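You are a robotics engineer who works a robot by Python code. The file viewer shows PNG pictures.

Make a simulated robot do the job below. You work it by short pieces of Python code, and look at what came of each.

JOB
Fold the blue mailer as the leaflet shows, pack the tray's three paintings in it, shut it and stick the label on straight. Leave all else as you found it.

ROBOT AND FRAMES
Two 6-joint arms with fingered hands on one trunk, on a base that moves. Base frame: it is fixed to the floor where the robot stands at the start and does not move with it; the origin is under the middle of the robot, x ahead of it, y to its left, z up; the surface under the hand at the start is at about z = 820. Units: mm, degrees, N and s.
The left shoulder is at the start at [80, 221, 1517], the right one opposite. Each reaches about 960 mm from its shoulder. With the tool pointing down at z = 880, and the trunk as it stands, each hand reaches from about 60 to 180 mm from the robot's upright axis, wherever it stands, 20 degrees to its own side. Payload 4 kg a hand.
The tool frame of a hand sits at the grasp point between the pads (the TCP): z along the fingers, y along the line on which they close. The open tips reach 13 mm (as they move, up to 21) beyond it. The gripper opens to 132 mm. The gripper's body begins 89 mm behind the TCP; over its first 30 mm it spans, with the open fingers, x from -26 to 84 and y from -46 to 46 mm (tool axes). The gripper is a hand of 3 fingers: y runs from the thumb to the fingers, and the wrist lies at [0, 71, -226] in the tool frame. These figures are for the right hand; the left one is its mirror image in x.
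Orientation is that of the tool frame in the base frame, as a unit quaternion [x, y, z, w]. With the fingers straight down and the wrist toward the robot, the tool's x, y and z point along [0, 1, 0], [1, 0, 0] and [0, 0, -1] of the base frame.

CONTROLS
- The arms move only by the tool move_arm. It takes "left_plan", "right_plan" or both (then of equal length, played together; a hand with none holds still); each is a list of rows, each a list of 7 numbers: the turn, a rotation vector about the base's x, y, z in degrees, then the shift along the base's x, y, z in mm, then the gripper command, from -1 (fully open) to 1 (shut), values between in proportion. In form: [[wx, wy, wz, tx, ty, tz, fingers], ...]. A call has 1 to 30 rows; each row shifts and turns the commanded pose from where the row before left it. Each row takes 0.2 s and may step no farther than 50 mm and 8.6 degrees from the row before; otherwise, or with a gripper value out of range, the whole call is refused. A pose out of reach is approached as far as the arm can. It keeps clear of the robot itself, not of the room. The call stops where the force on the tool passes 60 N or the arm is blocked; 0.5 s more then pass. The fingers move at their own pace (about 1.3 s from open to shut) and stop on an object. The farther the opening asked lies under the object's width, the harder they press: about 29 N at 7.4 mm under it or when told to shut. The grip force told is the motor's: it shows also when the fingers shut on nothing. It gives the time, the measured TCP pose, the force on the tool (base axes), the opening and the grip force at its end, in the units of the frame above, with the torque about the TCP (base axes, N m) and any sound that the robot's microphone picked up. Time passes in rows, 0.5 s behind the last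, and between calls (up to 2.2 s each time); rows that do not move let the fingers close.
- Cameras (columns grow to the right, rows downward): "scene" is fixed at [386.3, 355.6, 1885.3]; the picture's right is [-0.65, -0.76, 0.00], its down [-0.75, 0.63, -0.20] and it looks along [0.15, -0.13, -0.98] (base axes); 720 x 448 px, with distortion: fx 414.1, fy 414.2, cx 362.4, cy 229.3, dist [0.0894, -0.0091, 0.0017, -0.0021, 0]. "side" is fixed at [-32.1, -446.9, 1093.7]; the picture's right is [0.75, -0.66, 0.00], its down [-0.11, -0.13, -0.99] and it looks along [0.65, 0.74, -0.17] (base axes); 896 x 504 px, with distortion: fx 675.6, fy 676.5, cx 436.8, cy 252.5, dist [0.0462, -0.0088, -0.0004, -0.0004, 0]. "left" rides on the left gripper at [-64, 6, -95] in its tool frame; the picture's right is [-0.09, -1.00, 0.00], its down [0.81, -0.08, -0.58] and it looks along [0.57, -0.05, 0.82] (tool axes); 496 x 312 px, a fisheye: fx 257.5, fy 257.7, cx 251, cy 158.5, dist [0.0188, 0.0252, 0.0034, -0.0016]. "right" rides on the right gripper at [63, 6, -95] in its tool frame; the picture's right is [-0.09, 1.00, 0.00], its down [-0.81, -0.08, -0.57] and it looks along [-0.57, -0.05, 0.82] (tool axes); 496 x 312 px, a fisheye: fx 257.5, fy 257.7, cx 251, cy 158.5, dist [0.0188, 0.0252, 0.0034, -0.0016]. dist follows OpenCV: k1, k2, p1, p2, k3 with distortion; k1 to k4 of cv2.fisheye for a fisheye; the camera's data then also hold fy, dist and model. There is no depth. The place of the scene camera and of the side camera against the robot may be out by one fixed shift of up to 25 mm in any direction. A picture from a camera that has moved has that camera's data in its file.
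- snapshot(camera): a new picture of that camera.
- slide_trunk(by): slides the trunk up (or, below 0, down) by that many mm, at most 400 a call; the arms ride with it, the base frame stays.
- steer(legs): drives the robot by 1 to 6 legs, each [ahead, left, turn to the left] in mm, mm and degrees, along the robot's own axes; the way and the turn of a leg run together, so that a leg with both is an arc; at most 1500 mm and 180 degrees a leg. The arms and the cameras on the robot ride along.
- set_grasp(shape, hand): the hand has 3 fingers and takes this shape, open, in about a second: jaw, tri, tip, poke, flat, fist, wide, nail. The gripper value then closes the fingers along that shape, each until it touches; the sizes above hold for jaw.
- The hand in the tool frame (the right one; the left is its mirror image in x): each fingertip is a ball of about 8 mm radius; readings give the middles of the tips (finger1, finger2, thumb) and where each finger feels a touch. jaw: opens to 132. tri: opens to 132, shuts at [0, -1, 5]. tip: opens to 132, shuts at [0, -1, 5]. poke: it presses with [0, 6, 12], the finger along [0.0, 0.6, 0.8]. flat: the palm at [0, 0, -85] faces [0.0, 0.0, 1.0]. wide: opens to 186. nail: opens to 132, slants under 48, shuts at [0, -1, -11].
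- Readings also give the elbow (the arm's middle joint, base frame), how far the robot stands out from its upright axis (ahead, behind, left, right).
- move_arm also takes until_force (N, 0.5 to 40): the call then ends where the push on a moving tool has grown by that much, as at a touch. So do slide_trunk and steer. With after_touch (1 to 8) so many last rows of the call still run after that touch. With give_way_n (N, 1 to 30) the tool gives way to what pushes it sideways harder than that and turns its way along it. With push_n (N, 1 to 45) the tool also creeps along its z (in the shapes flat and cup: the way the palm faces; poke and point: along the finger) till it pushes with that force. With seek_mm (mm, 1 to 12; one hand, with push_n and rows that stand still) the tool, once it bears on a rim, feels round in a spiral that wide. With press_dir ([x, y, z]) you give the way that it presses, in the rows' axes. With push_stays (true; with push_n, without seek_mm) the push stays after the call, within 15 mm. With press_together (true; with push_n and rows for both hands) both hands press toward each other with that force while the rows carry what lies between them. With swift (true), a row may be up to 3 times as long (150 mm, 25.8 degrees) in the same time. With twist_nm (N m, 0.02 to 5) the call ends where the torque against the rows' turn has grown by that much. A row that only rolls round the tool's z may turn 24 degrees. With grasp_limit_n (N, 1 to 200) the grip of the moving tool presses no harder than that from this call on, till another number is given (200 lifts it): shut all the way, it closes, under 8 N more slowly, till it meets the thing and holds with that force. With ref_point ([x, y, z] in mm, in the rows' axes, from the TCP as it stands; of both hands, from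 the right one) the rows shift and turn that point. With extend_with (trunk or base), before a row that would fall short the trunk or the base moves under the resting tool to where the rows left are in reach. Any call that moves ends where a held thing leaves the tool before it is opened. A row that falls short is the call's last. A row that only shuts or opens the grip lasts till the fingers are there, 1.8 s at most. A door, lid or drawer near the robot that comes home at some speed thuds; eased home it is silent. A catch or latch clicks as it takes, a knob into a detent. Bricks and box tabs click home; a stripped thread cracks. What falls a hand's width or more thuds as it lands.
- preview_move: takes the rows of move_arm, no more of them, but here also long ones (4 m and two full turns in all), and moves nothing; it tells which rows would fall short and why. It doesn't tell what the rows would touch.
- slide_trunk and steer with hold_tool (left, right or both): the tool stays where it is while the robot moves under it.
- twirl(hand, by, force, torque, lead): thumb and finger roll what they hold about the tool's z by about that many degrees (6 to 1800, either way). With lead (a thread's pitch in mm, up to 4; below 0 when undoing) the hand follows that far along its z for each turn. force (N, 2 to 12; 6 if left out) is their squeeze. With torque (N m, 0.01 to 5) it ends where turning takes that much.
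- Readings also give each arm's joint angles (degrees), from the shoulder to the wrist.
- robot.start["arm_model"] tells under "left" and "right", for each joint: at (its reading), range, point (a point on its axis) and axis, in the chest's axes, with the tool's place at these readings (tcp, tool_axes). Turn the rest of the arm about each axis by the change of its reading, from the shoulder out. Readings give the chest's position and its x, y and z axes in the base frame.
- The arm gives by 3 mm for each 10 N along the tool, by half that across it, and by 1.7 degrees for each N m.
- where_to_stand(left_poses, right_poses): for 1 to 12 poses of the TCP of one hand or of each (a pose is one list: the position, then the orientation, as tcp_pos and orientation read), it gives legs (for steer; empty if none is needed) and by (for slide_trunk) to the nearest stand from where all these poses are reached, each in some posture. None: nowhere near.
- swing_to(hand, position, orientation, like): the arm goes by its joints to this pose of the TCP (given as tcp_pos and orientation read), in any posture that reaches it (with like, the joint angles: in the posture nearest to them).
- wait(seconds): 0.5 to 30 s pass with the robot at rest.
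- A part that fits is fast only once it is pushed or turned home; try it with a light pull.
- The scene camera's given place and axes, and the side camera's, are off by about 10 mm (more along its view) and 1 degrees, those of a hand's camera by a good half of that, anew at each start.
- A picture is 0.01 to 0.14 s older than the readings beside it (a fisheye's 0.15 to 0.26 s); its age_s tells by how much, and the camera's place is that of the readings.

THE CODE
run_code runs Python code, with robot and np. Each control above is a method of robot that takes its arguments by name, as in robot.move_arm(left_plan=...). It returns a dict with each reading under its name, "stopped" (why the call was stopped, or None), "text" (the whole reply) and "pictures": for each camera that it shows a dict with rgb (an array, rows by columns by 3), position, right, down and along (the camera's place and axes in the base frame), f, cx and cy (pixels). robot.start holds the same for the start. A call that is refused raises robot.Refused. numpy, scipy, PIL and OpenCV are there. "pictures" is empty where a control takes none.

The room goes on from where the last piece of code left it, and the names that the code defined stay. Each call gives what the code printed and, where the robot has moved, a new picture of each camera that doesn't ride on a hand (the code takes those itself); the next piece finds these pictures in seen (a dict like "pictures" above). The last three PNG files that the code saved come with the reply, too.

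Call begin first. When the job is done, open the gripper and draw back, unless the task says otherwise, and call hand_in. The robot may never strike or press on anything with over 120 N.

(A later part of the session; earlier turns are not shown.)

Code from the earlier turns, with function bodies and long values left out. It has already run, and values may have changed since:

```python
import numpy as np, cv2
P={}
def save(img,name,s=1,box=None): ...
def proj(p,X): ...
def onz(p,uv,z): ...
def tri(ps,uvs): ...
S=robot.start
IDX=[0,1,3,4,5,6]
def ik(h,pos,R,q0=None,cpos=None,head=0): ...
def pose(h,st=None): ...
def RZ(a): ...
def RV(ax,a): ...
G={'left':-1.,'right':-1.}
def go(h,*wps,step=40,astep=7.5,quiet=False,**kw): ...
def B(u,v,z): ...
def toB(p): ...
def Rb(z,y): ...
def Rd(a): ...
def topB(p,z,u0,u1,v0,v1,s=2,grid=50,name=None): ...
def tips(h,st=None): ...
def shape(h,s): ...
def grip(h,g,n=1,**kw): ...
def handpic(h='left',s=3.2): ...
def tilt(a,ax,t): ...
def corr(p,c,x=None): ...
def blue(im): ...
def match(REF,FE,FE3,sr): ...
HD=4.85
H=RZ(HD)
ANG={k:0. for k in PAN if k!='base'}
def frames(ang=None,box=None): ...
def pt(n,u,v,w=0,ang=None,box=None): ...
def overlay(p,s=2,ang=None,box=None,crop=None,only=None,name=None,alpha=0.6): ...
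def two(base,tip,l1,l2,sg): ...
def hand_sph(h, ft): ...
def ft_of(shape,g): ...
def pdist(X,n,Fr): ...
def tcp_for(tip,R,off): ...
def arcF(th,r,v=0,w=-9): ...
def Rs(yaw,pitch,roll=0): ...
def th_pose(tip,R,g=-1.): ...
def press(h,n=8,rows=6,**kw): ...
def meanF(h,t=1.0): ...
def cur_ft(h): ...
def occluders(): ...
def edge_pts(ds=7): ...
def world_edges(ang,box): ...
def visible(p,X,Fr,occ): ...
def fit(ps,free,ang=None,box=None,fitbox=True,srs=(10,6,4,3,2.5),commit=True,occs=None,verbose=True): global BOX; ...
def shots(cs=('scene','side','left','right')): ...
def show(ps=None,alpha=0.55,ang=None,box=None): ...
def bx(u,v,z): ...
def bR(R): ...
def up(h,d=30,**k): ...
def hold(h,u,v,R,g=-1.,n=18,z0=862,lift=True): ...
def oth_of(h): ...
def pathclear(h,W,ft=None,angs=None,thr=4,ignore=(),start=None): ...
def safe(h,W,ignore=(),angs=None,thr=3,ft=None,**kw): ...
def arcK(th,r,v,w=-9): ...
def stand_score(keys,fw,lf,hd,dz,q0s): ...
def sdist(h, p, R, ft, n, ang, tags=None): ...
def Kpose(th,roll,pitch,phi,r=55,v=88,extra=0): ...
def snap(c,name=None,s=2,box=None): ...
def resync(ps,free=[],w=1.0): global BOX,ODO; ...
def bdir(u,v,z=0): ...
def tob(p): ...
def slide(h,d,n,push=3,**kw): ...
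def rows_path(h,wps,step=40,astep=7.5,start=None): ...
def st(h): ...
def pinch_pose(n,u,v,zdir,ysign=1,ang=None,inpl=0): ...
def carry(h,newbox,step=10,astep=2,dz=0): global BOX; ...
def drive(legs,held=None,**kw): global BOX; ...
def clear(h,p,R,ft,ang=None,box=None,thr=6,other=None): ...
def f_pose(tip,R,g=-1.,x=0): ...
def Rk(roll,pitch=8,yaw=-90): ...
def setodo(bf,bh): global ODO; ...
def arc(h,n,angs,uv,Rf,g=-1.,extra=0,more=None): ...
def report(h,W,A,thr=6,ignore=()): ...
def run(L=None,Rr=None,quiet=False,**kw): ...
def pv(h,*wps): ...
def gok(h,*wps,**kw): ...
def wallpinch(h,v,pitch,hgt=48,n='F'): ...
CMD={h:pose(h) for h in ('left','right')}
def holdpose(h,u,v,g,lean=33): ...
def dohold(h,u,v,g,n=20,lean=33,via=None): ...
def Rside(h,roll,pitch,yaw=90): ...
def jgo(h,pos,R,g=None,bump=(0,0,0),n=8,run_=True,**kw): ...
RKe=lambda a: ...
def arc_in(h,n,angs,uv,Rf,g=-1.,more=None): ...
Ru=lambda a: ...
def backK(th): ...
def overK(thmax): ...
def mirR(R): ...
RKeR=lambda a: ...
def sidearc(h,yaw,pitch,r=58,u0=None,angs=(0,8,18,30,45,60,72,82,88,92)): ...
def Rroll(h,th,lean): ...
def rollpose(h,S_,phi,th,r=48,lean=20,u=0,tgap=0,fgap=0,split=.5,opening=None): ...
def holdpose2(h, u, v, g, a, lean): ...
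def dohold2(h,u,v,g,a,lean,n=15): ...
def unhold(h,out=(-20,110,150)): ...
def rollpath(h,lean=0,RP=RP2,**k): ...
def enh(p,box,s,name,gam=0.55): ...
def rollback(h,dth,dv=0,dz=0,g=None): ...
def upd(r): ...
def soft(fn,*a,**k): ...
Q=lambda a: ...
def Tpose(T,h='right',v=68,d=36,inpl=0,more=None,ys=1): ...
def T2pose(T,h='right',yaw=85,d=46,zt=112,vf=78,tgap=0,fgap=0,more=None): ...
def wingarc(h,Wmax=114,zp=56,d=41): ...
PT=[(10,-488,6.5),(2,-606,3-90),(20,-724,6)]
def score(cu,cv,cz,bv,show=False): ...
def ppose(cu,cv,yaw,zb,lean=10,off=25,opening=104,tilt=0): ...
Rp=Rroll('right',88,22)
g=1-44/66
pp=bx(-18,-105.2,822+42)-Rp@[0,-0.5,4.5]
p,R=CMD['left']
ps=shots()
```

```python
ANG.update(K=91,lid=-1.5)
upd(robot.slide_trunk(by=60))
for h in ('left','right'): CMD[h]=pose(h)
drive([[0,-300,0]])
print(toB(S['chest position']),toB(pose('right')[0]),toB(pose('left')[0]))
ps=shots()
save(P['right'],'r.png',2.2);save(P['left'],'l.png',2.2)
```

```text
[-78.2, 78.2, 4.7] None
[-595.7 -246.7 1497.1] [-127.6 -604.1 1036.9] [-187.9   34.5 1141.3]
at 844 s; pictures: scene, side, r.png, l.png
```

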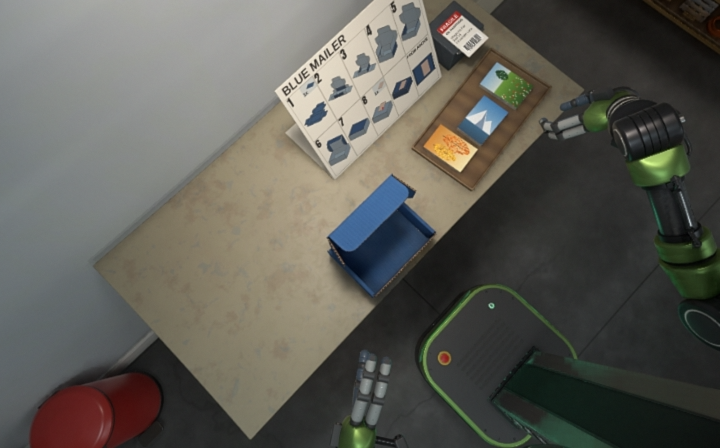

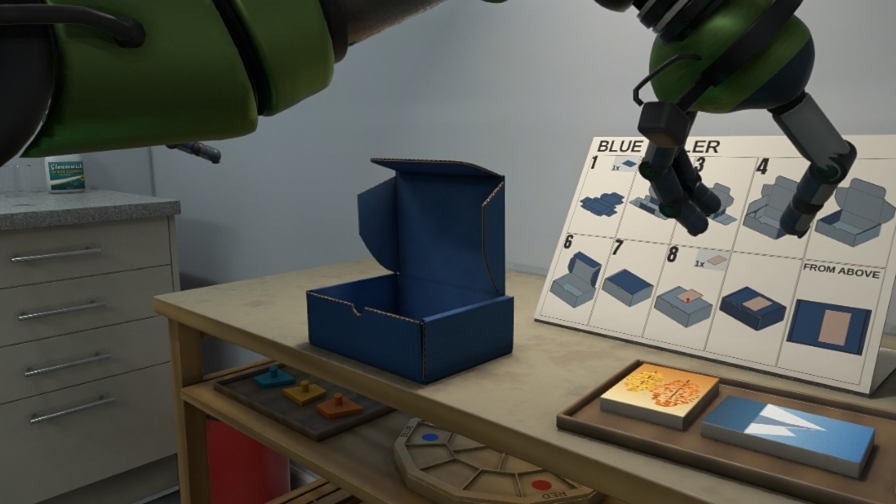

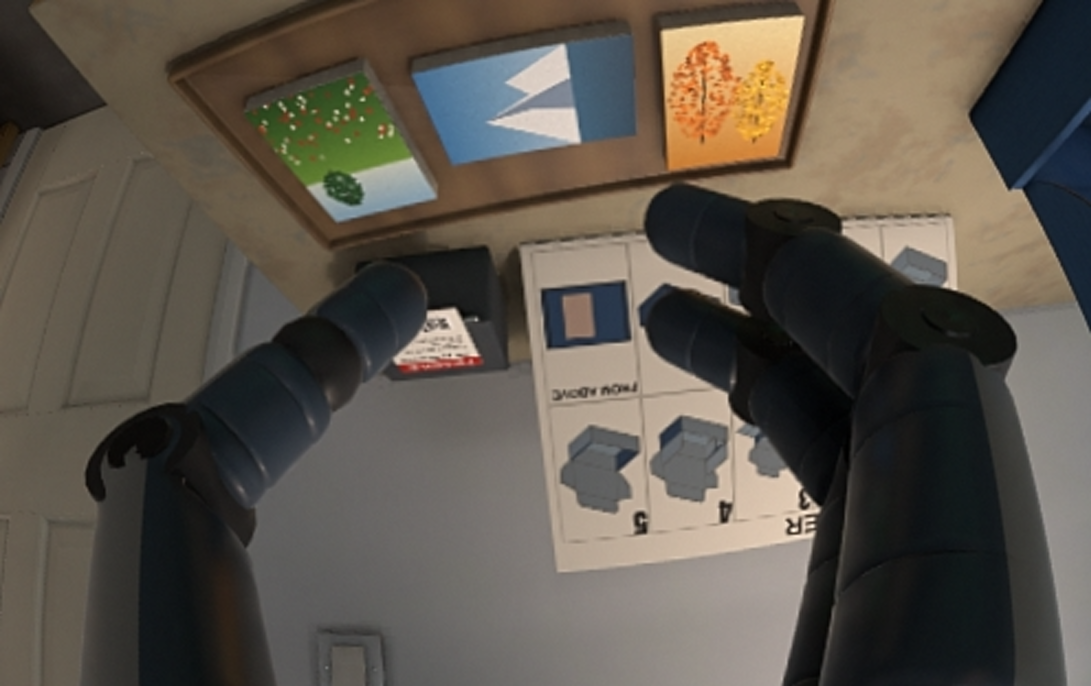

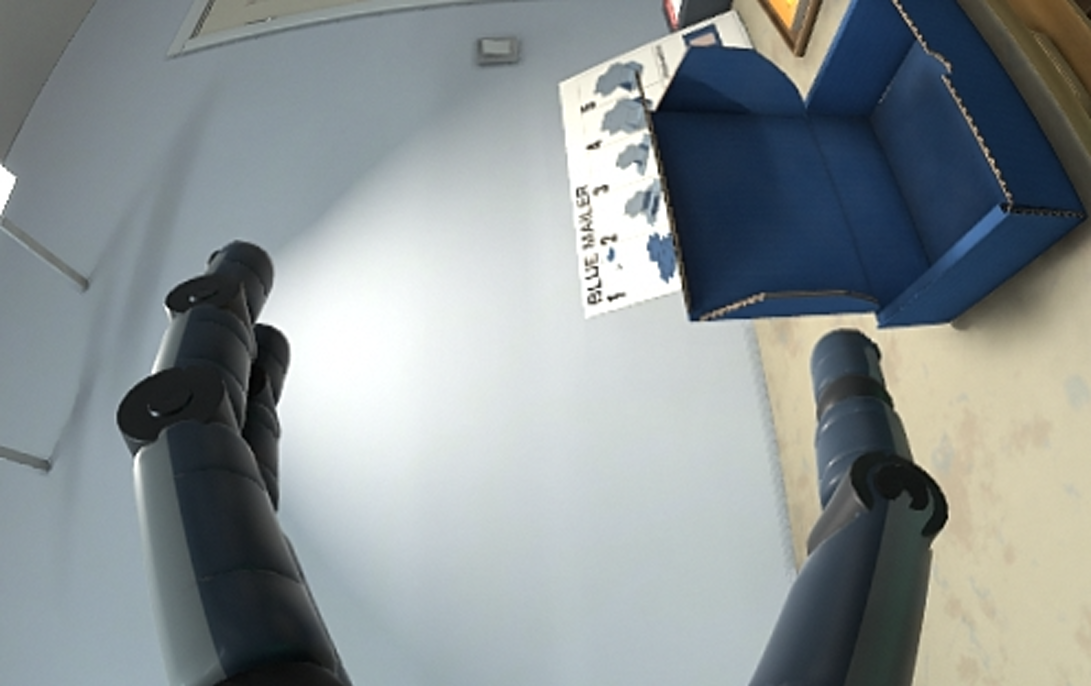

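```python
sd=lambda x,y:np.array([540+x/4-0.375,340+y/4-0.375]);rc=lambda x,y:np.array([x/2.2-0.27,y/2.2-0.27])
pairs={'o_fl':((242,228),(803,14)),'o_fr':((572,308),(660,28)),'o_br':((718,155),(668,170)),'o_bl':((415,95),(786,155)),
'b_fl':((645,325),(632,36)),'b_fr':((1275,492),(414,74)),'b_br':((1340,355),(452,165)),'b_bl':((752,222),(636,134))}
for k,(a,b) in pairs.items():
    X,e=tri([P['side'],P['right']],[sd(*a),rc(*b)]);print(k,np.round(toB(X),1),e)
for a,b in (((242,228),(242,282)),((572,308),(572,360)),((645,325),(645,383)),((1275,492),(1275,550))):
    X=onz(P['side'],sd(*a),842)[0]
    zs=np.arange(815,840,.25);d=[abs(proj(P['side'],[X[0],X[1],z])[0][1]-sd(*b)[1]) for z in zs];print('thick',842-zs[np.argmin(d)])
topB(P['right'],842,-120,130,-810,-400,2.5,50,'r.png');topB(P['scene'],842,-120,130,-810,-400,2.5,50,'a.png');topB(P['side'],842,-120,130,-810,-400,2.5,50,'l.png')
_=fit([P['left'],P['right']],[],commit=False);_=fit([P['scene'],P['side']],[],commit=False)
```

```text
o_fl [ -45.7 -453.6  836.5] [0.0, 0.0]
o_fr [ -36.2 -532.7  836.4] [0.3, 0.3]
o_br [  87.5 -516.3  834.7] [0.5, 0.5]
o_bl [  77.1 -433.1  834.9] [3.4, 3.4]
b_fl [ -30.6 -547.1  835. ] [0.3, 0.3]
b_fr [ -20.9 -666.6  834.1] [0.2, 0.2]
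b_br [  59.  -661.4  834.5] [0.3, 0.3]
b_bl [  48.3 -540.8  834.4] [0.2, 0.2]
thick 13.75
thick 12.25
thick 13.5
thick 11.75
fit box [ -37.8 -163.6   -0.6] {} med 0.30 n 450
fit box [ -36.5 -169.2   -1. ] {} med 0.27 n 704
at 844 s; pictures: r.png, a.png, l.png
```

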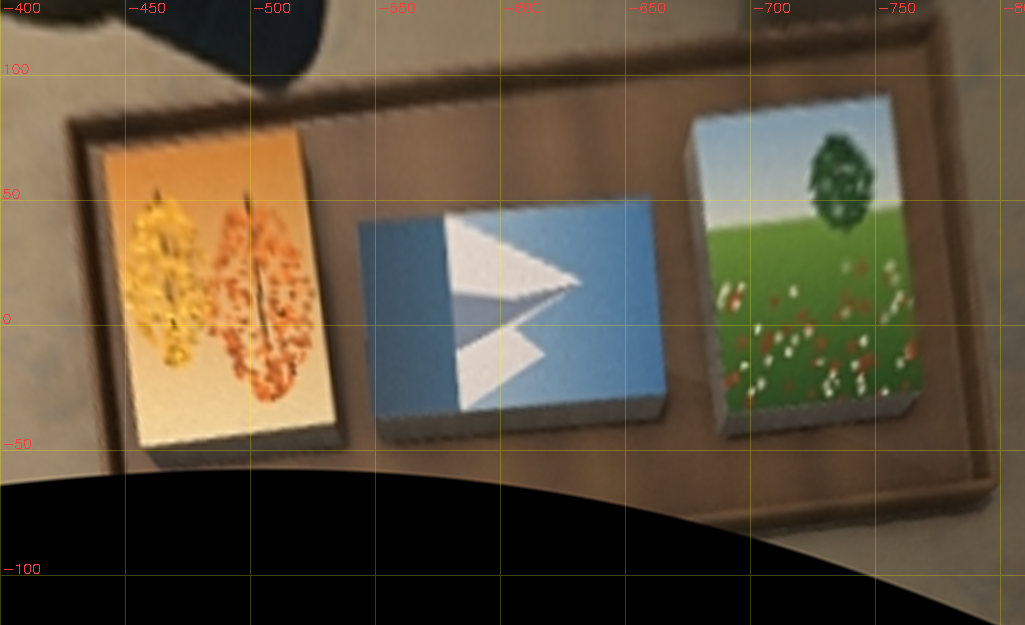

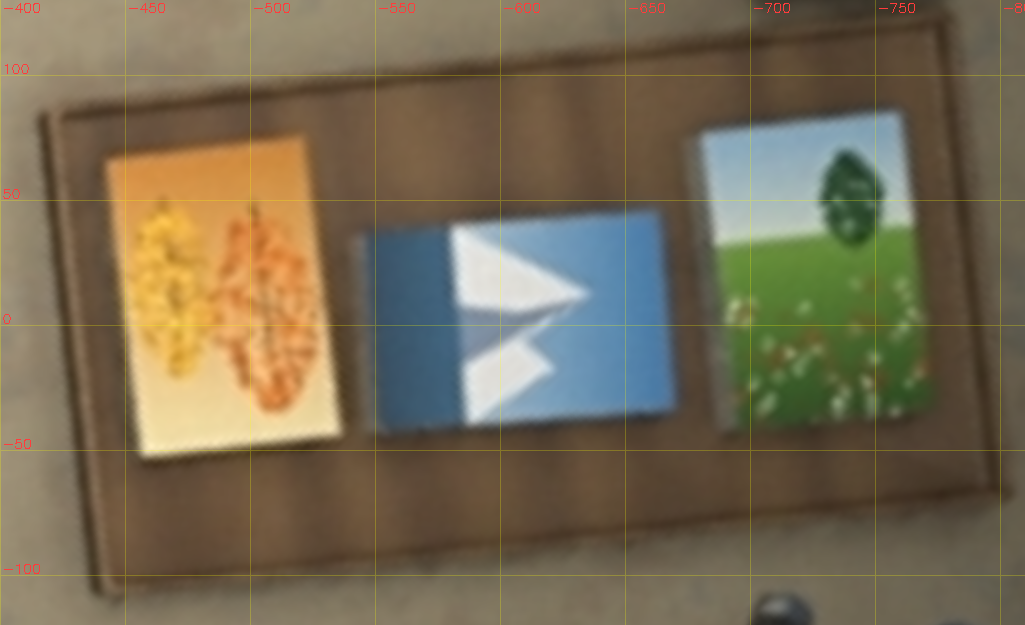

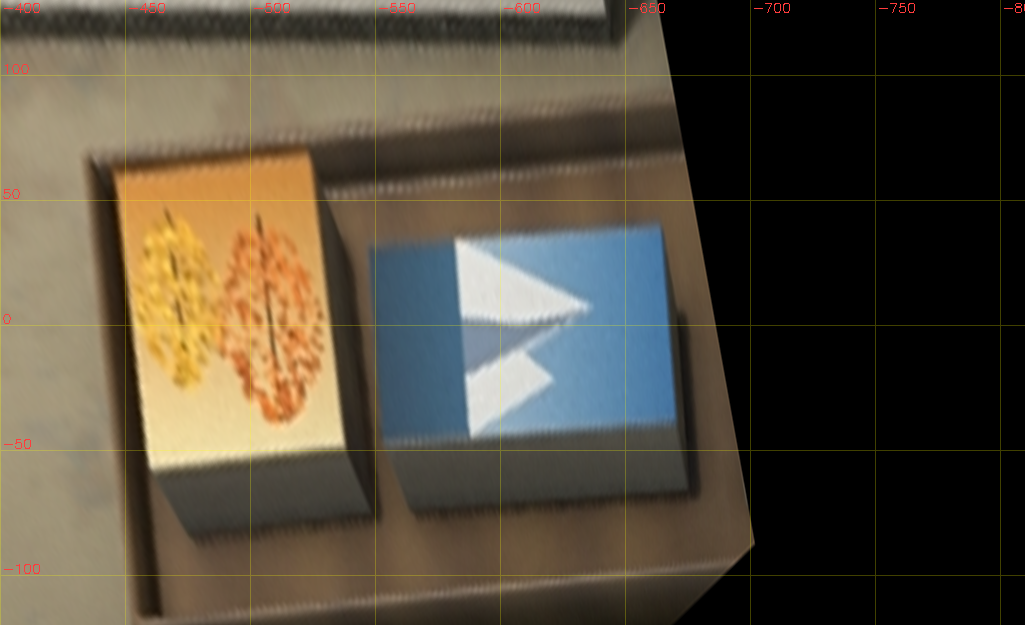

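```python
setodo(np.array([-36.5,-169.2,-1.0]),np.array([-37.3,-164.7,-0.6]));BOX=np.array([-37.3,-164.7,-0.6])
def ppose(cu,cv,yaw,zb,lean=6,off=25,opening=84,extra=0):
    Rz=RZ(yaw);R=Rz@RV(H[:,1],-lean)@Rd(90)
    c=B(cu,cv,zb+8.7+12*np.sin(np.radians(abs(lean))))-Rz@H[:,0]*off
    R=RV(Rz@H[:,1],-extra)@R
    return c-R@[0,-0.5,4.5],R,1-opening/66
p,R,g=ppose(19,-485,7,825,off=10)
W=jgo('right',p+[0,0,55],R,g,run_=False,n=5);print(pathclear('right',W,None,None,10,()),pv('right',*W))
safe('right',W,step=30)
ps=shots();PA=P['right']
save(P['right'],'l.png',2.2);topB(P['right'],837.5,-90,120,-600,-400,5,20,'r.png');print([np.round(toB(t),1) for t in tips('right')])
```

```text
{} None
[array([  -8.9, -435.9,  888.7]), array([  14.5, -433.1,  892.7]), array([  15.7, -535. ,  893. ])]
at 846 s; pictures: scene, side, l.png, r.png
```

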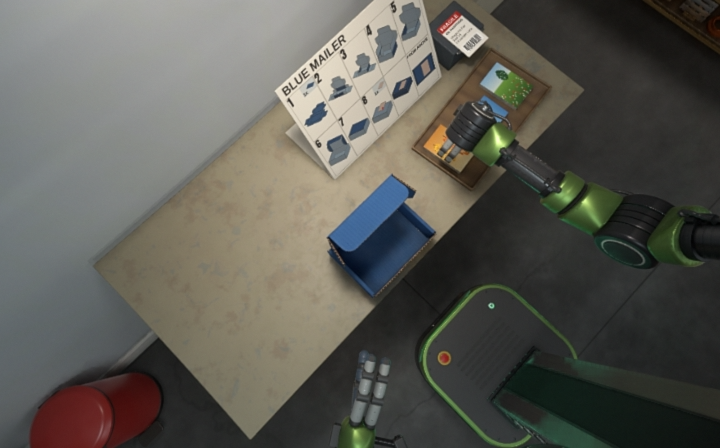

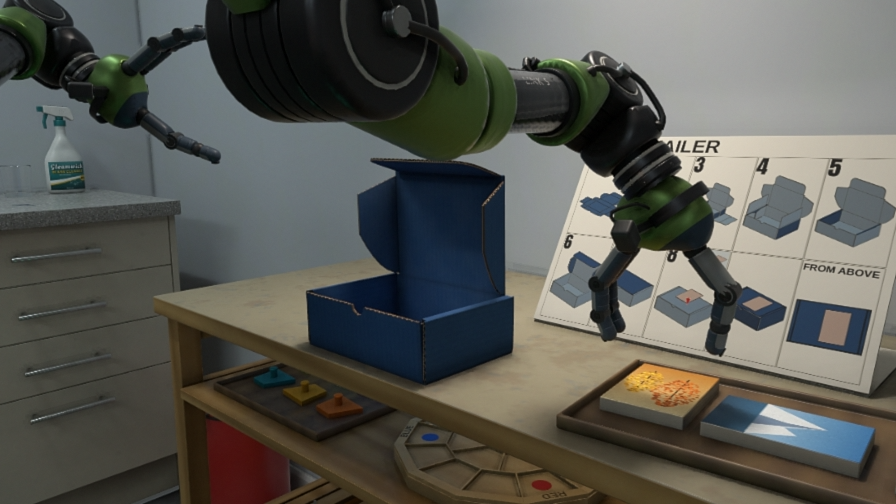

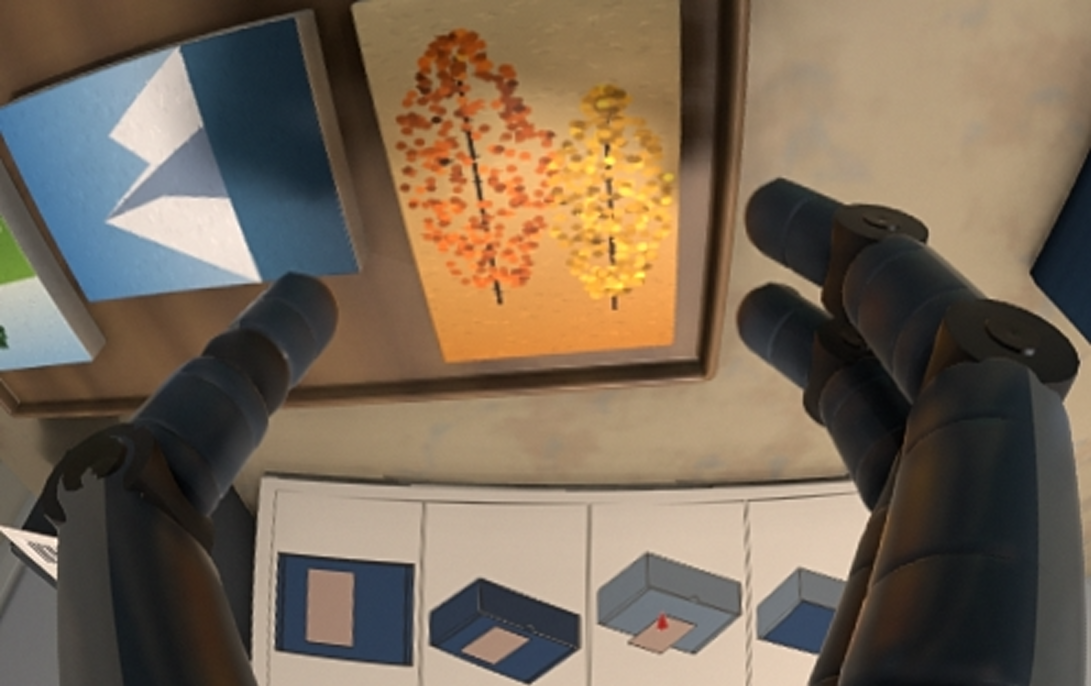

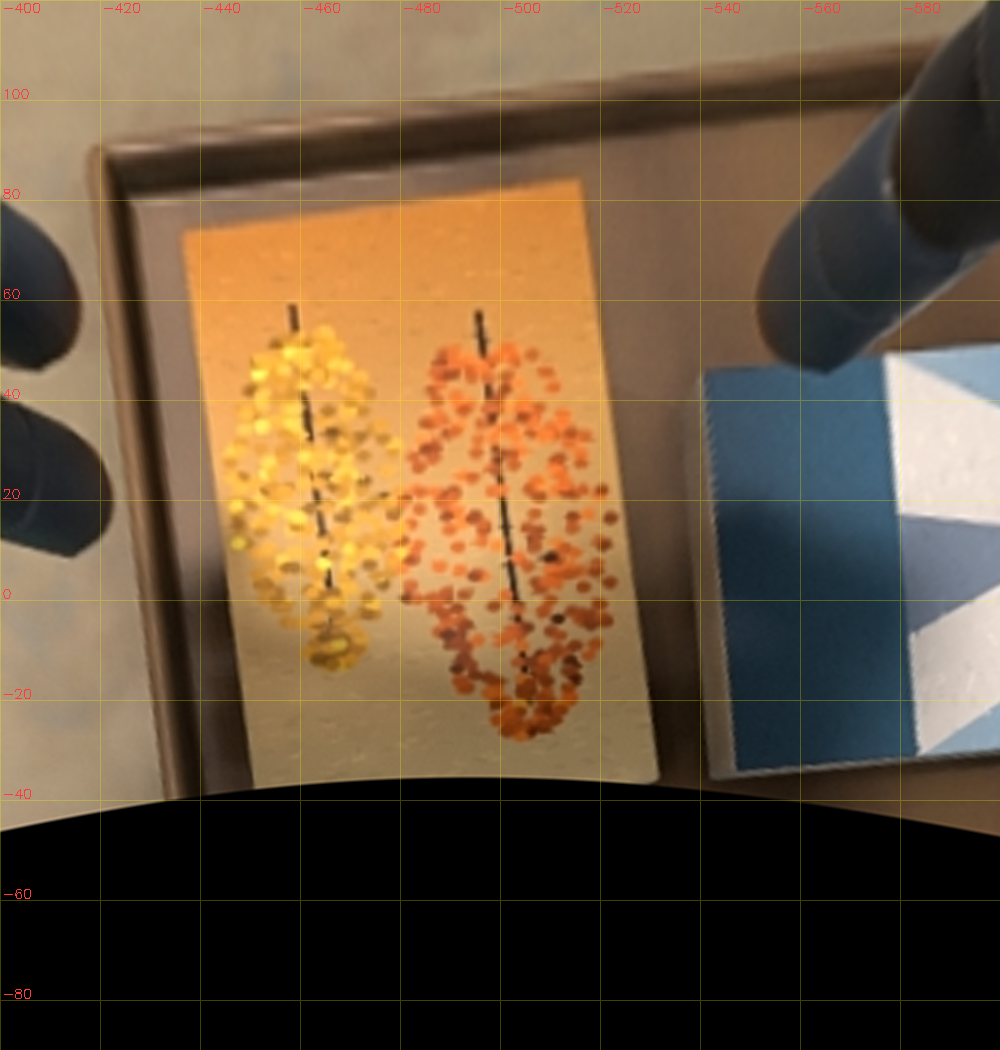

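```python
p,R,g=ppose(18.8,-485.0,7.4,825,off=22,opening=80.5)
gok('right',(p+[0,0,22],R,1-90/66),step=15,quiet=True);grip('right',g,3)
print([np.round(toB(t),1) for t in tips('right')])
r=gok('right',(p,R,g),step=3,quiet=True,until_force=4);print(r['stopped'],meanF('right',.5),S.get('right_touch'),[np.round(toB(t),1) for t in tips('right')])
ps=shots();save(P['right'],'r.png',2.2);enh(P['side'],(540,300,800,470),5,'l.png',gam=0.8)
```

```text
[array([ -20.3, -441.2,  855.8]), array([   2.8, -437.9,  858.5]), array([   3. , -535.2,  858. ])]
NEWKEY stopped in row 8 (right hand) the force on the tool changed by as much as was asked; the commanded pose now lies on the row's line, as far along as the tool got
stopped in row 8 (right hand): the force on the tool changed by as much as was asked; the commanded pose now lies on the row's line, as far along as the tool got [-0.  -0.6  0.3] [[11.8, 55.7, 5.7], None, None] [array([ -21.9, -441.8,  834.7]), array([   2.1, -438.1,  836.7]), array([   2.4, -535.4,  836.4])]
at 852 s; pictures: scene, side, r.png, l.png
```

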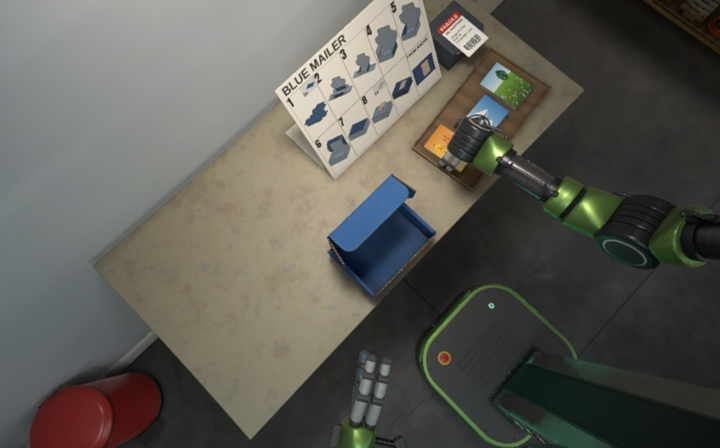

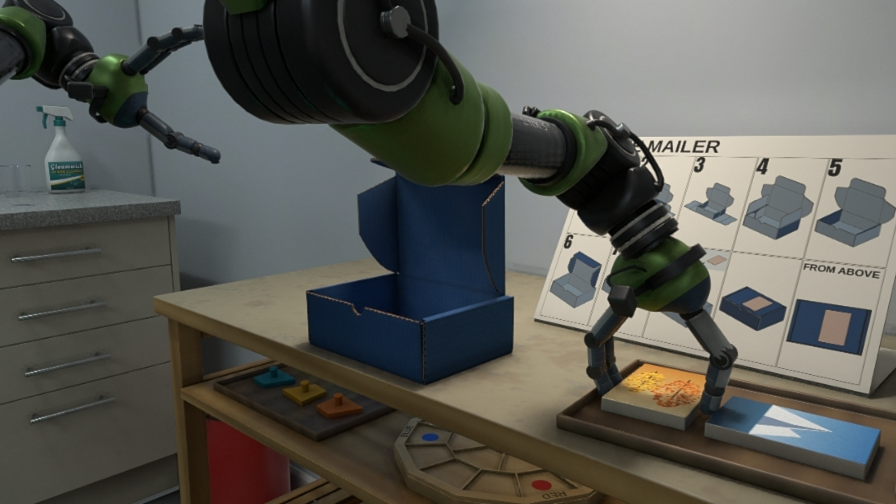

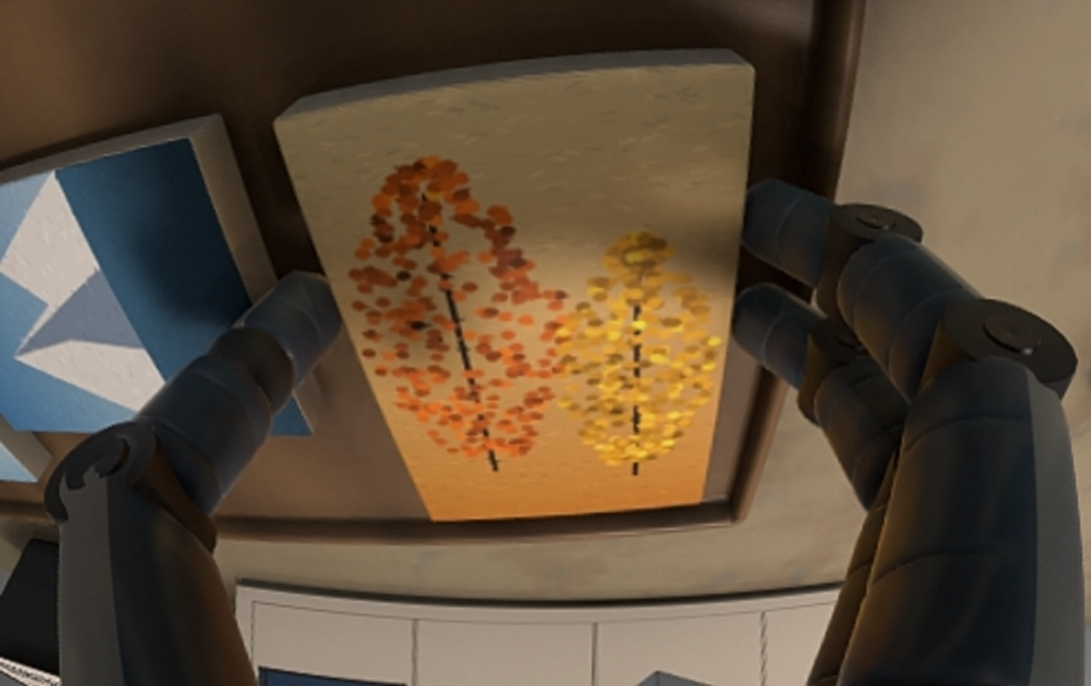

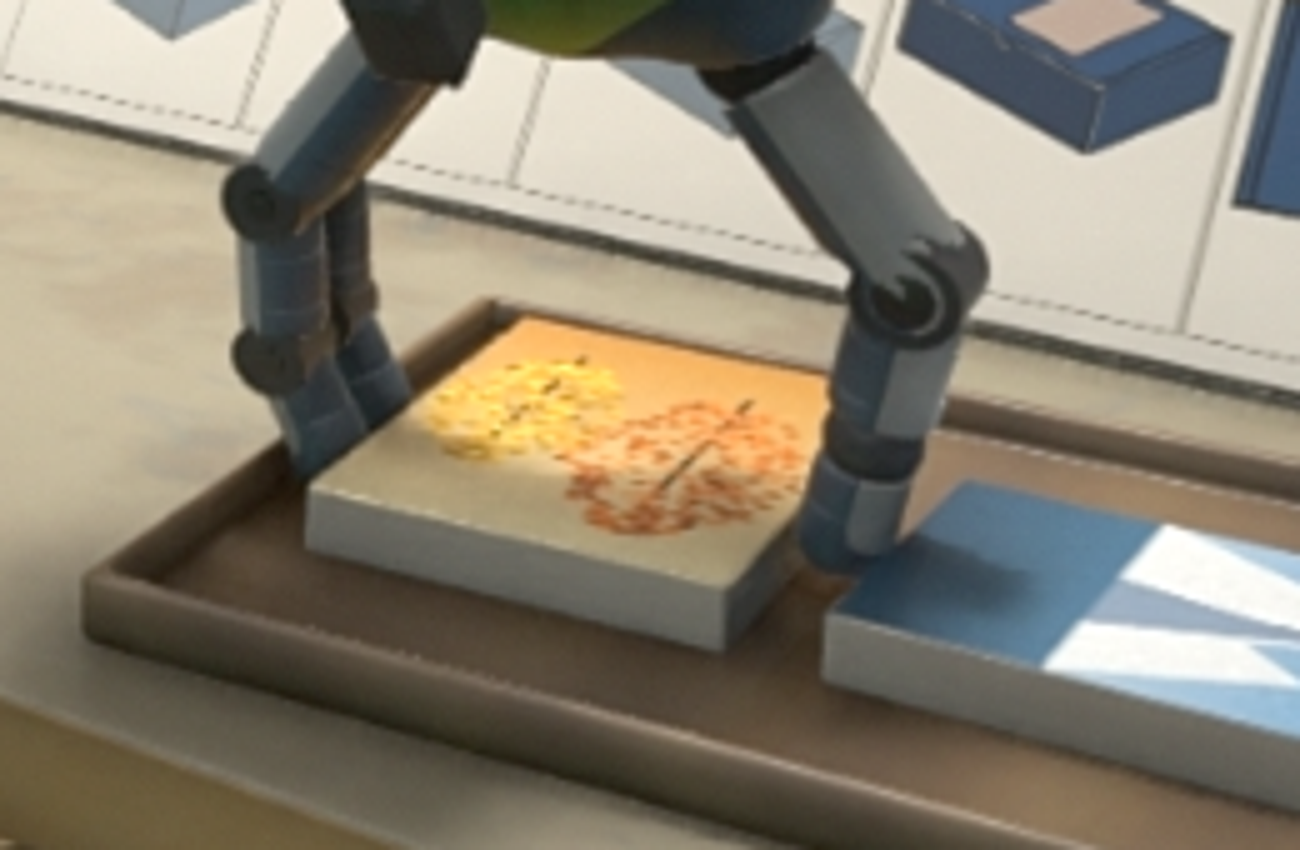

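```python
p,R=CMD['right']
r=gok('right',(p+H@[0,-1.2,0],R,G['right']),(p+H@[0,-1.4,-2.2],R,G['right']),step=1,quiet=True,until_force=4);print(r['stopped'],meanF('right',.5),S.get('right_touch'),[np.round(toB(t),1) for t in tips('right')])
grip('right',1-70/66,4,grasp_limit_n=12);print(meanF('right',.5),S['right_grip_width'],S['right_grasp_force'],S.get('right_touch'),[np.round(toB(t),1) for t in tips('right')])
p,R=CMD['right'];gok('right',(p+[0,0,25],R),step=5,quiet=True);print(meanF('right',1.5),S['right_grip_width'],S['right_grasp_force'],S.get('right_touch'))
ps=shots();save(P['right'],'r.png',2.2);enh(P['side'],(540,300,800,470),5,'l.png',gam=0.8)
```

```text
NEWKEY stopped in row 5 (right hand) the force on the tool changed by as much as was asked; the commanded pose now lies on the row's line, as far along as the tool got
stopped in row 5 (right hand): the force on the tool changed by as much as was asked; the commanded pose now lies on the row's line, as far along as the tool got [ 0.2 -0.2  0.8] [[15.4, 53.2, 11.7], None, None] [array([ -22. , -441.7,  833.1]), array([   1.9, -439.4,  836.3]), array([   2.8, -538.2,  836.1])]
[ 0.2 -0.6  1.5] 70.1 3.1 [[16.0, 42.6, 11.3], [-12.0, 38.1, 5.4], [-0.2, -37.3, 4.3]] [array([ -22.2, -447. ,  835. ]), array([   1.6, -443.3,  838.5]), array([   1.3, -533. ,  837.2])]
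[-0.1 -0.  -0.5] 70.2 1.3 [[11.4, 38.8, 4.6], [-11.6, 39.6, 5.0], [-0.1, -38.0, 3.5]]
at 859 s; pictures: scene, side, r.png, l.png
```

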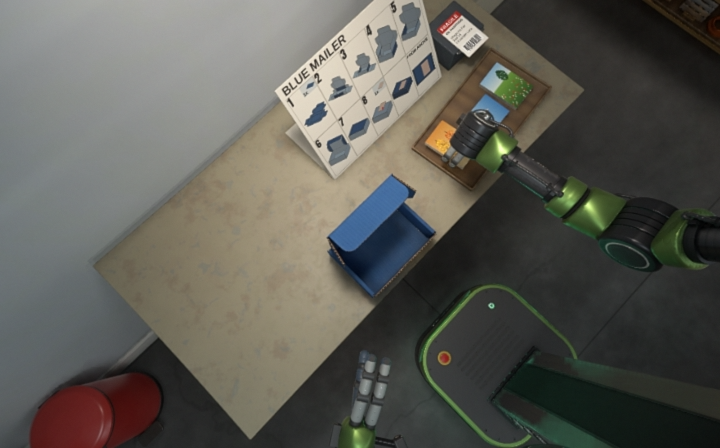

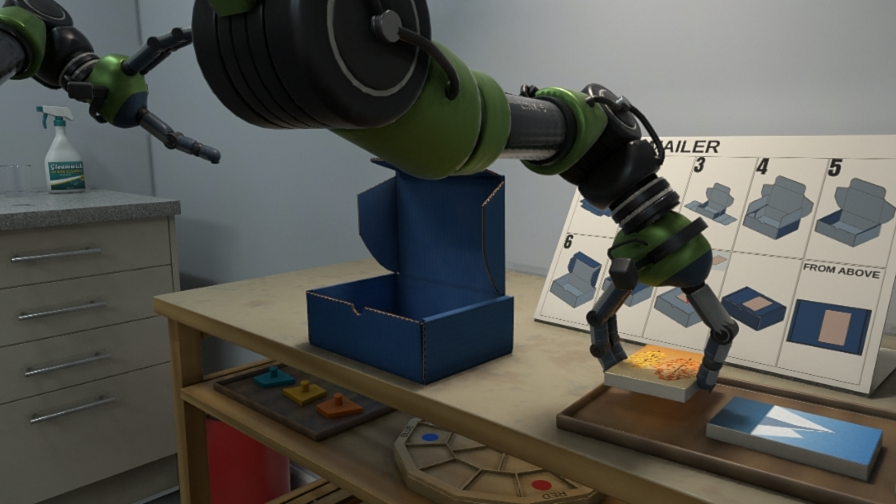

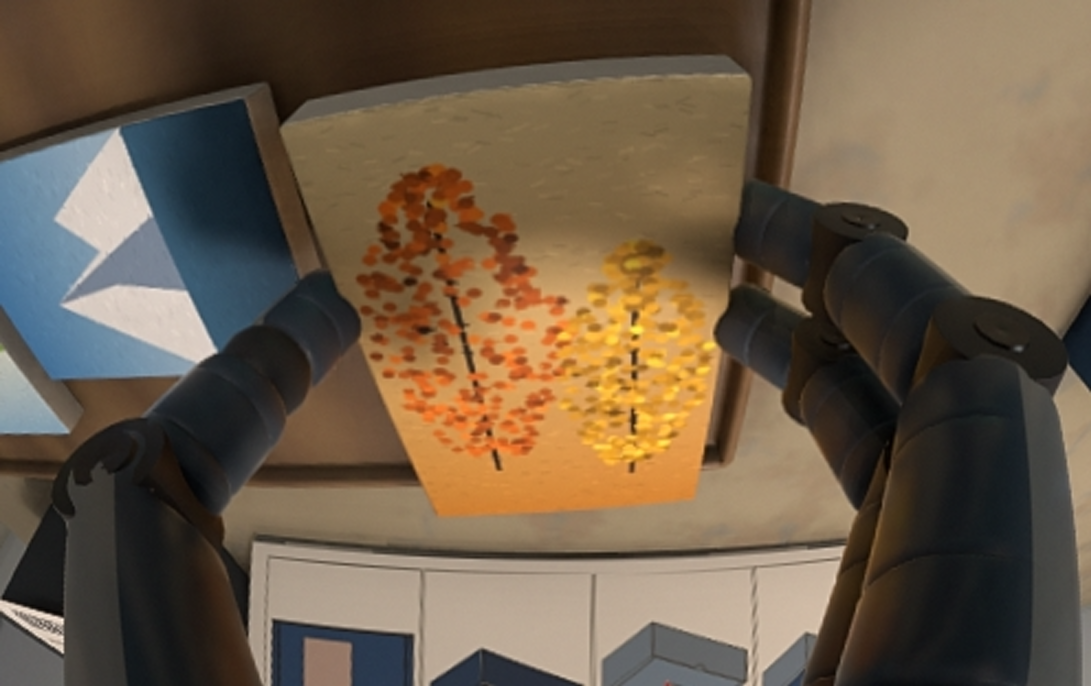

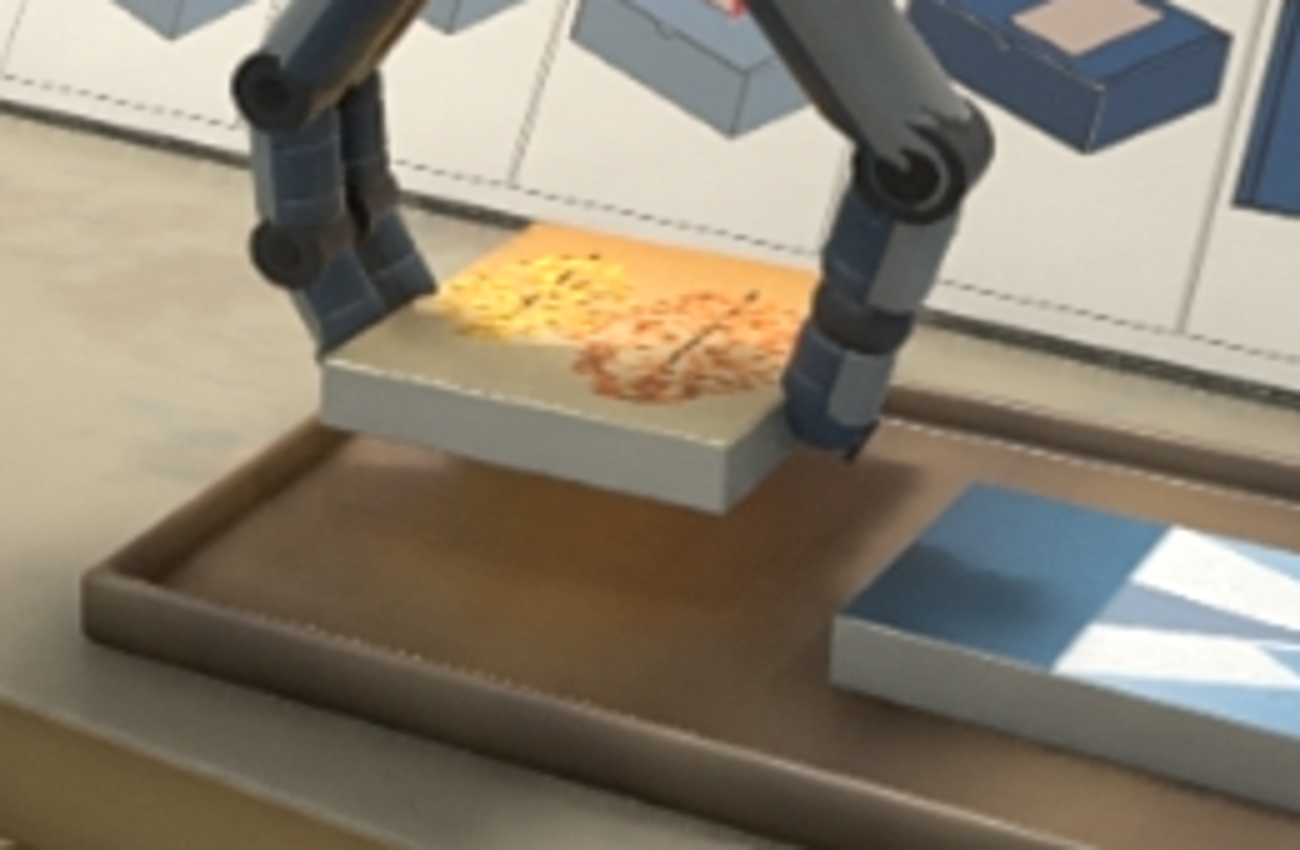

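```python
p,R=CMD['right']
r=soft(gok,'right',(p+[0,0,-24],R),step=4,quiet=True,until_force=3);print(meanF('right',.5),[np.round(toB(t),1) for t in tips('right')])
soft(grip,'right',1-77/66,3);print(S.get('right_touch'))
p,R=CMD['right'];R2=RV(RZ(7.4)@H[:,1],5)@R
c=p+R@[0,-0.5,4.5];c[2]=835.3
r=gok('right',(c-R2@[0,-0.5,4.5]+[0,0,1],R2),step=1,astep=1.5,quiet=True);print(meanF('right',.5),S.get('right_touch'),[np.round(toB(t),1) for t in tips('right')])
r=gok('right',(c-R2@[0,-0.5,4.5]-[0,0,2.5],R2),step=.7,quiet=True,until_force=3);print(meanF('right',.5),S.get('right_touch'),[np.round(toB(t),1) for t in tips('right')])
grip('right',1.,5,grasp_limit_n=9);print(meanF('right',.5),S['right_grip_width'],S['right_grasp_force'],S.get('right_touch'),[np.round(toB(t),1) for t in tips('right')])
p,R=CMD['right'];ZG=pose('right')[0][2];gok('right',(p+[0,0,18],R),step=5,quiet=True);print(meanF('right',1.5),S['right_grip_width'],S['right_grasp_force'],S.get('right_touch'))
ps=shots();save(P['right'],'r.png',2.2);enh(P['side'],(540,300,800,470),5,'l.png',gam=0.8)
```

```text
[-0.3  0.1 -0.4] [array([ -21.2, -446.7,  836.1]), array([   2.6, -443. ,  839.6]), array([   2.3, -532.7,  838.5])]
None
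[-0.   0.1 -0. ] None [array([ -20.5, -444.7,  834.5]), array([   2.8, -441.3,  835. ]), array([   3.1, -536.7,  836.5])]
NEWKEY stopped in row 4 (right hand) the force on the tool changed by as much as was asked; the commanded pose now lies on the row's line, as far along as the tool got
[ 0.3 -0.   1.3] [[16.3, 47.4, 14.5], None, [0.0, -39.7, 4.4]] [array([ -21.4, -445.2,  833.5]), array([   2.8, -440.8,  835. ]), array([   3. , -536.2,  836.3])]
[-0.3  1.   1.6] 68.9 9.3 [[12.9, 39.7, 9.2], [-10.7, 36.5, 5.3], [-0.7, -37.1, 3.3]] [array([ -20.7, -445.3,  832.8]), array([   2.6, -442.1,  834.1]), array([   2.1, -530.4,  834.6])]
[ 0.2  0.1 -0.3] 68.2 9.3 [[12.0, 36.1, 4.5], [-10.9, 35.8, 5.3], [0.0, -37.1, 3.8]]
at 871 s; pictures: scene, side, r.png, l.png
```

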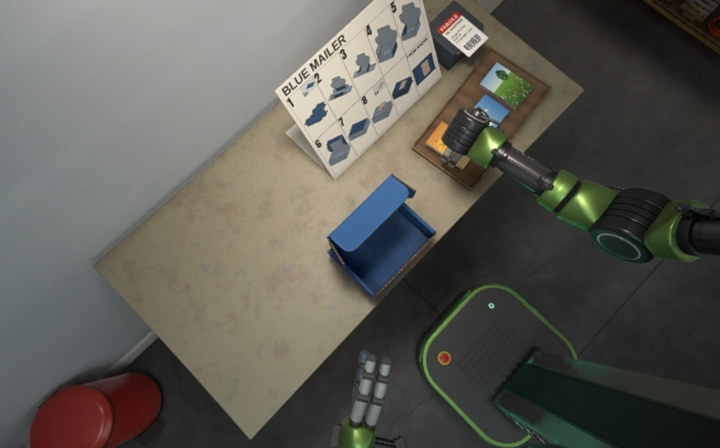

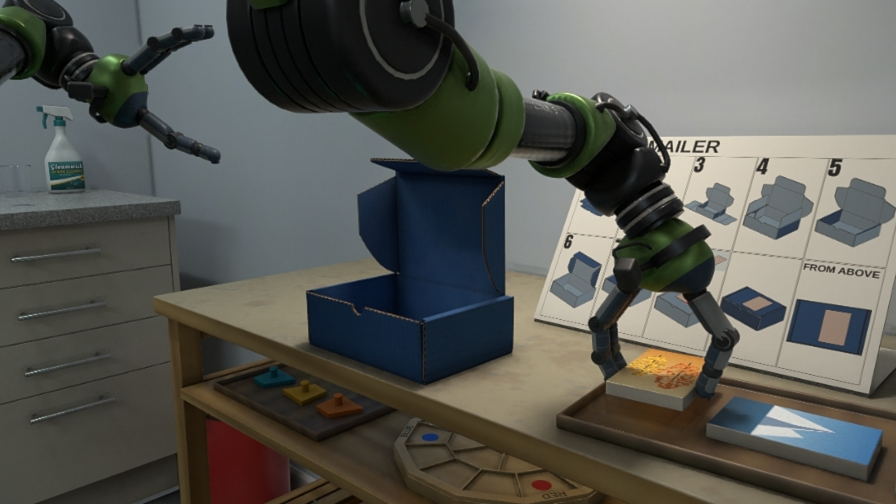

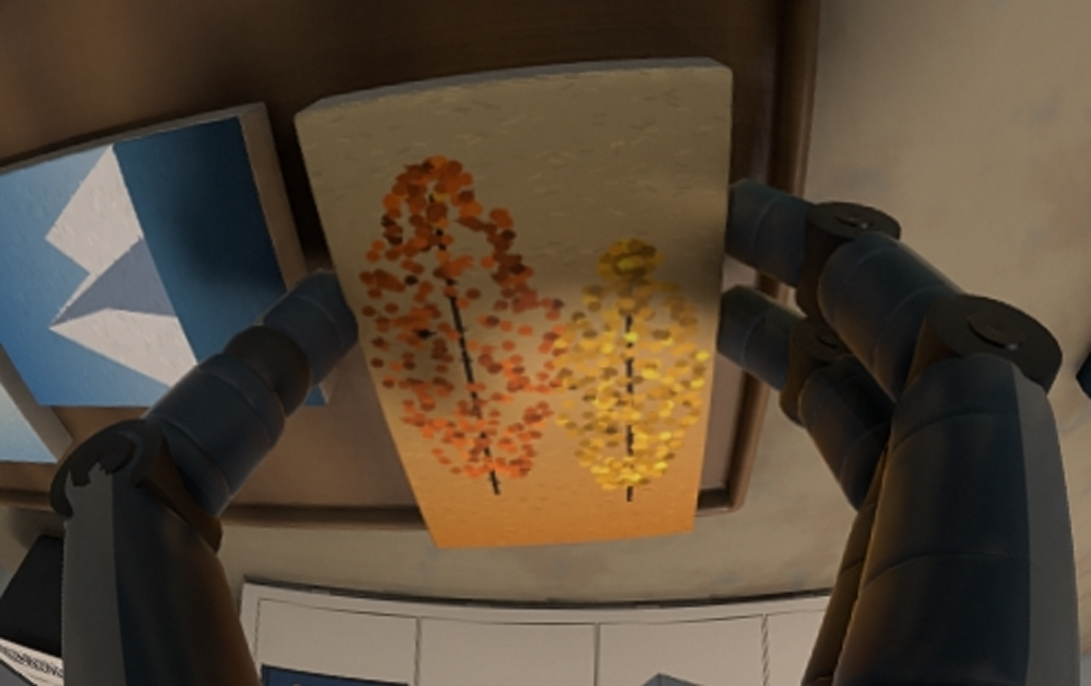

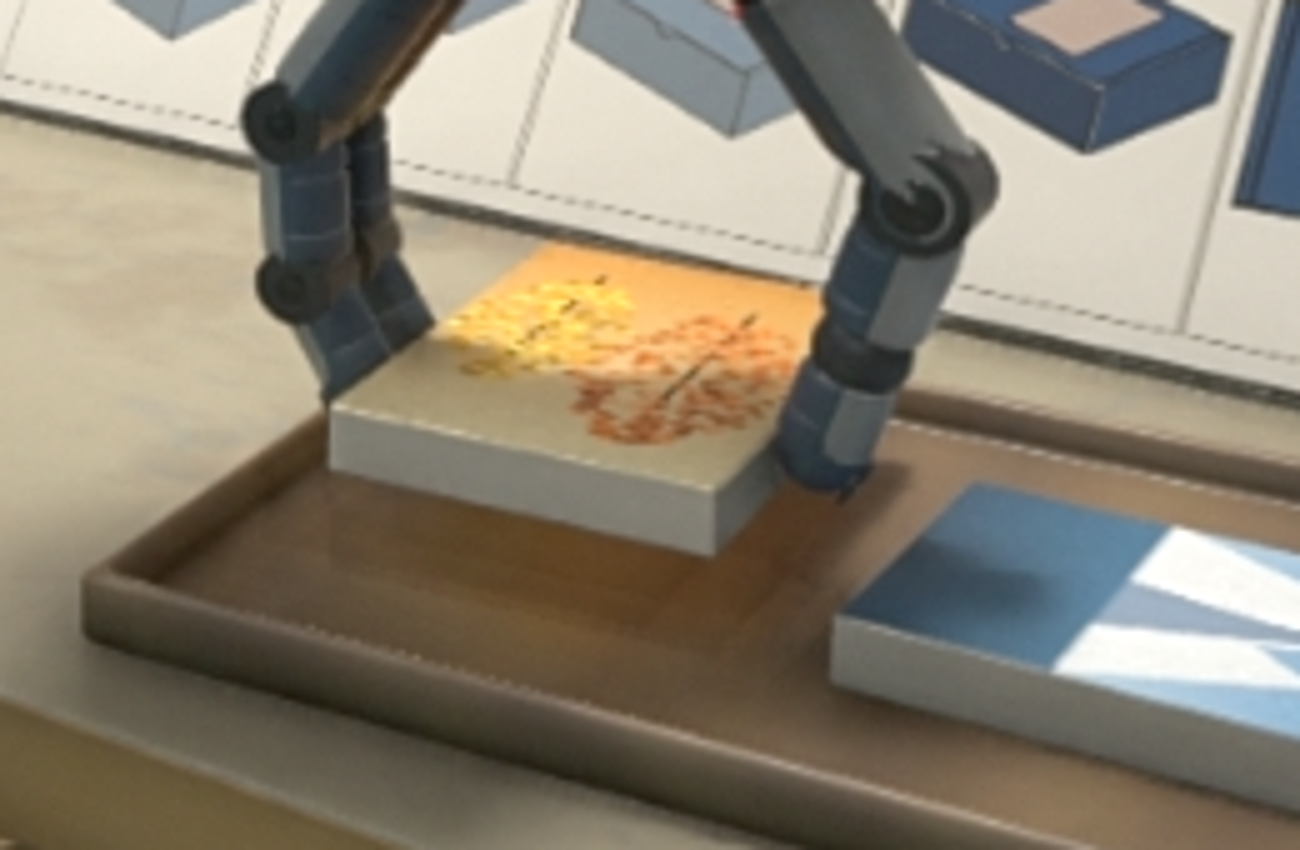

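```python
p,R=pose('right');print(toB(p),ZG,[np.round(toB(t),1) for t in tips('right')],S['right_fingertips'])
topB(P['right'],837.5+p[2]-ZG,-60,100,-570,-410,5,20,'r.png')
cs=[(296,118),(731,68),(693,532),(438,548)]
for z in (837.5,841,844):
    X=toB(onz(P['right'],np.array([rc(*c) for c in cs]),z+p[2]-ZG));print(z,np.round(X[:,:2],1).tolist(),np.round(np.linalg.norm(X-np.roll(X,-1,0),axis=1),1))
sd2=lambda x,y:np.array([540+x/5-0.4,300+y/5-0.4])
for a,b in (((716,489),(296,118)),((330,405),(731,68)),((545,245),(693,532))):
    X,e=tri([P['side'],P['right']],[sd2(*a),rc(*b)]);print(np.round(toB(X),1),e)
```

```text
[  -3.5 -489.   858.3] 838.2 [array([ -20.7, -449.7,  853.4]), array([   2.8, -444.3,  854.1]), array([   2.5, -532.7,  854.8])] [[11.9, 41.2, 4.7], [-12.1, 43.4, 4.4], [-0.2, -44.1, 3.5]]
837.5 [[-36.9, -529.7], [-46.9, -458.5], [72.8, -442.1], [83.0, -514.9]] [ 71.8 120.8  73.5 120.9]
841 [[-37.7, -528.1], [-47.3, -459.7], [67.8, -443.9], [77.6, -513.9]] [ 69.1 116.2  70.6 116.2]
844 [[-38.4, -526.7], [-47.7, -460.6], [63.5, -445.4], [73.0, -513.0]] [ 66.7 112.2  68.2 112.2]
[ -37.3 -529.3  856.4] [1.0, 1.0]
[ -47.  -456.9  855.4] [0.9, 0.9]
[  74.6 -440.2  855.4] [1.4, 1.4]
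at 871 s; pictures: r.png
```

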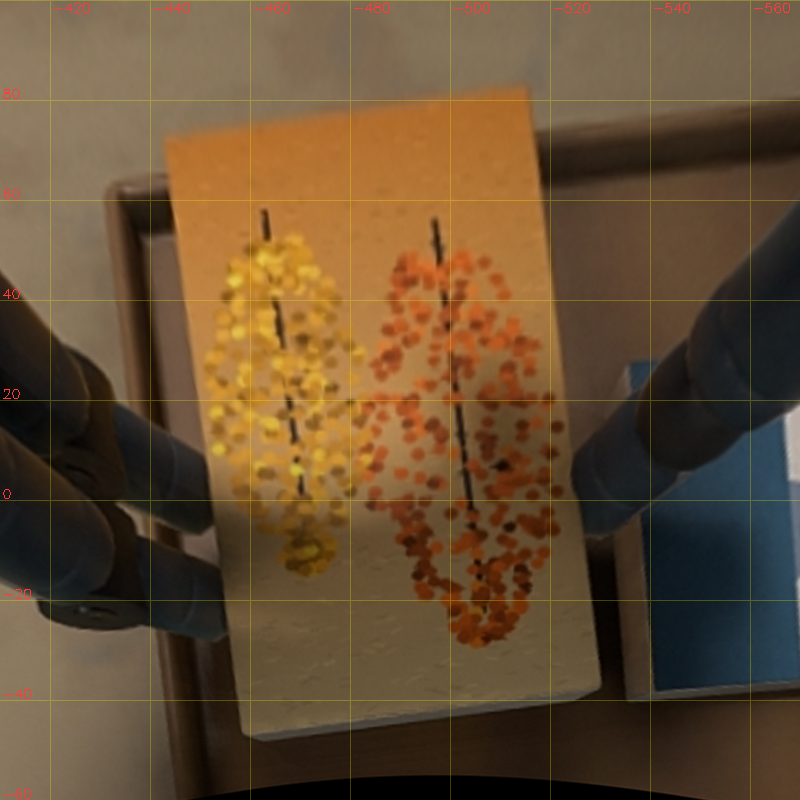

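```python
p,R=CMD['right']
r=soft(gok,'right',(p+[0,0,-18.5],R),step=4,quiet=True,until_force=3);print(meanF('right',.5),S['right_grip_width'],S['right_grasp_force'])
soft(grip,'right',1-80/66,3);print(meanF('right',1),S['right_grip_width'],S['right_grasp_force'],S.get('right_touch'))
ps=shots();topB(P['right'],837.5,-60,100,-570,-410,5,20,'r.png');enh(P['side'],(540,300,800,470),5,'l.png',gam=0.8)
```

```text
[-1.3 -0.   2.8] 68.5 8.6
[ 0.2 -1.4  3.2] 79.4 0.1 [[16.1, 51.0, 13.9], None, None]
at 876 s; pictures: scene, side, r.png, l.png
```

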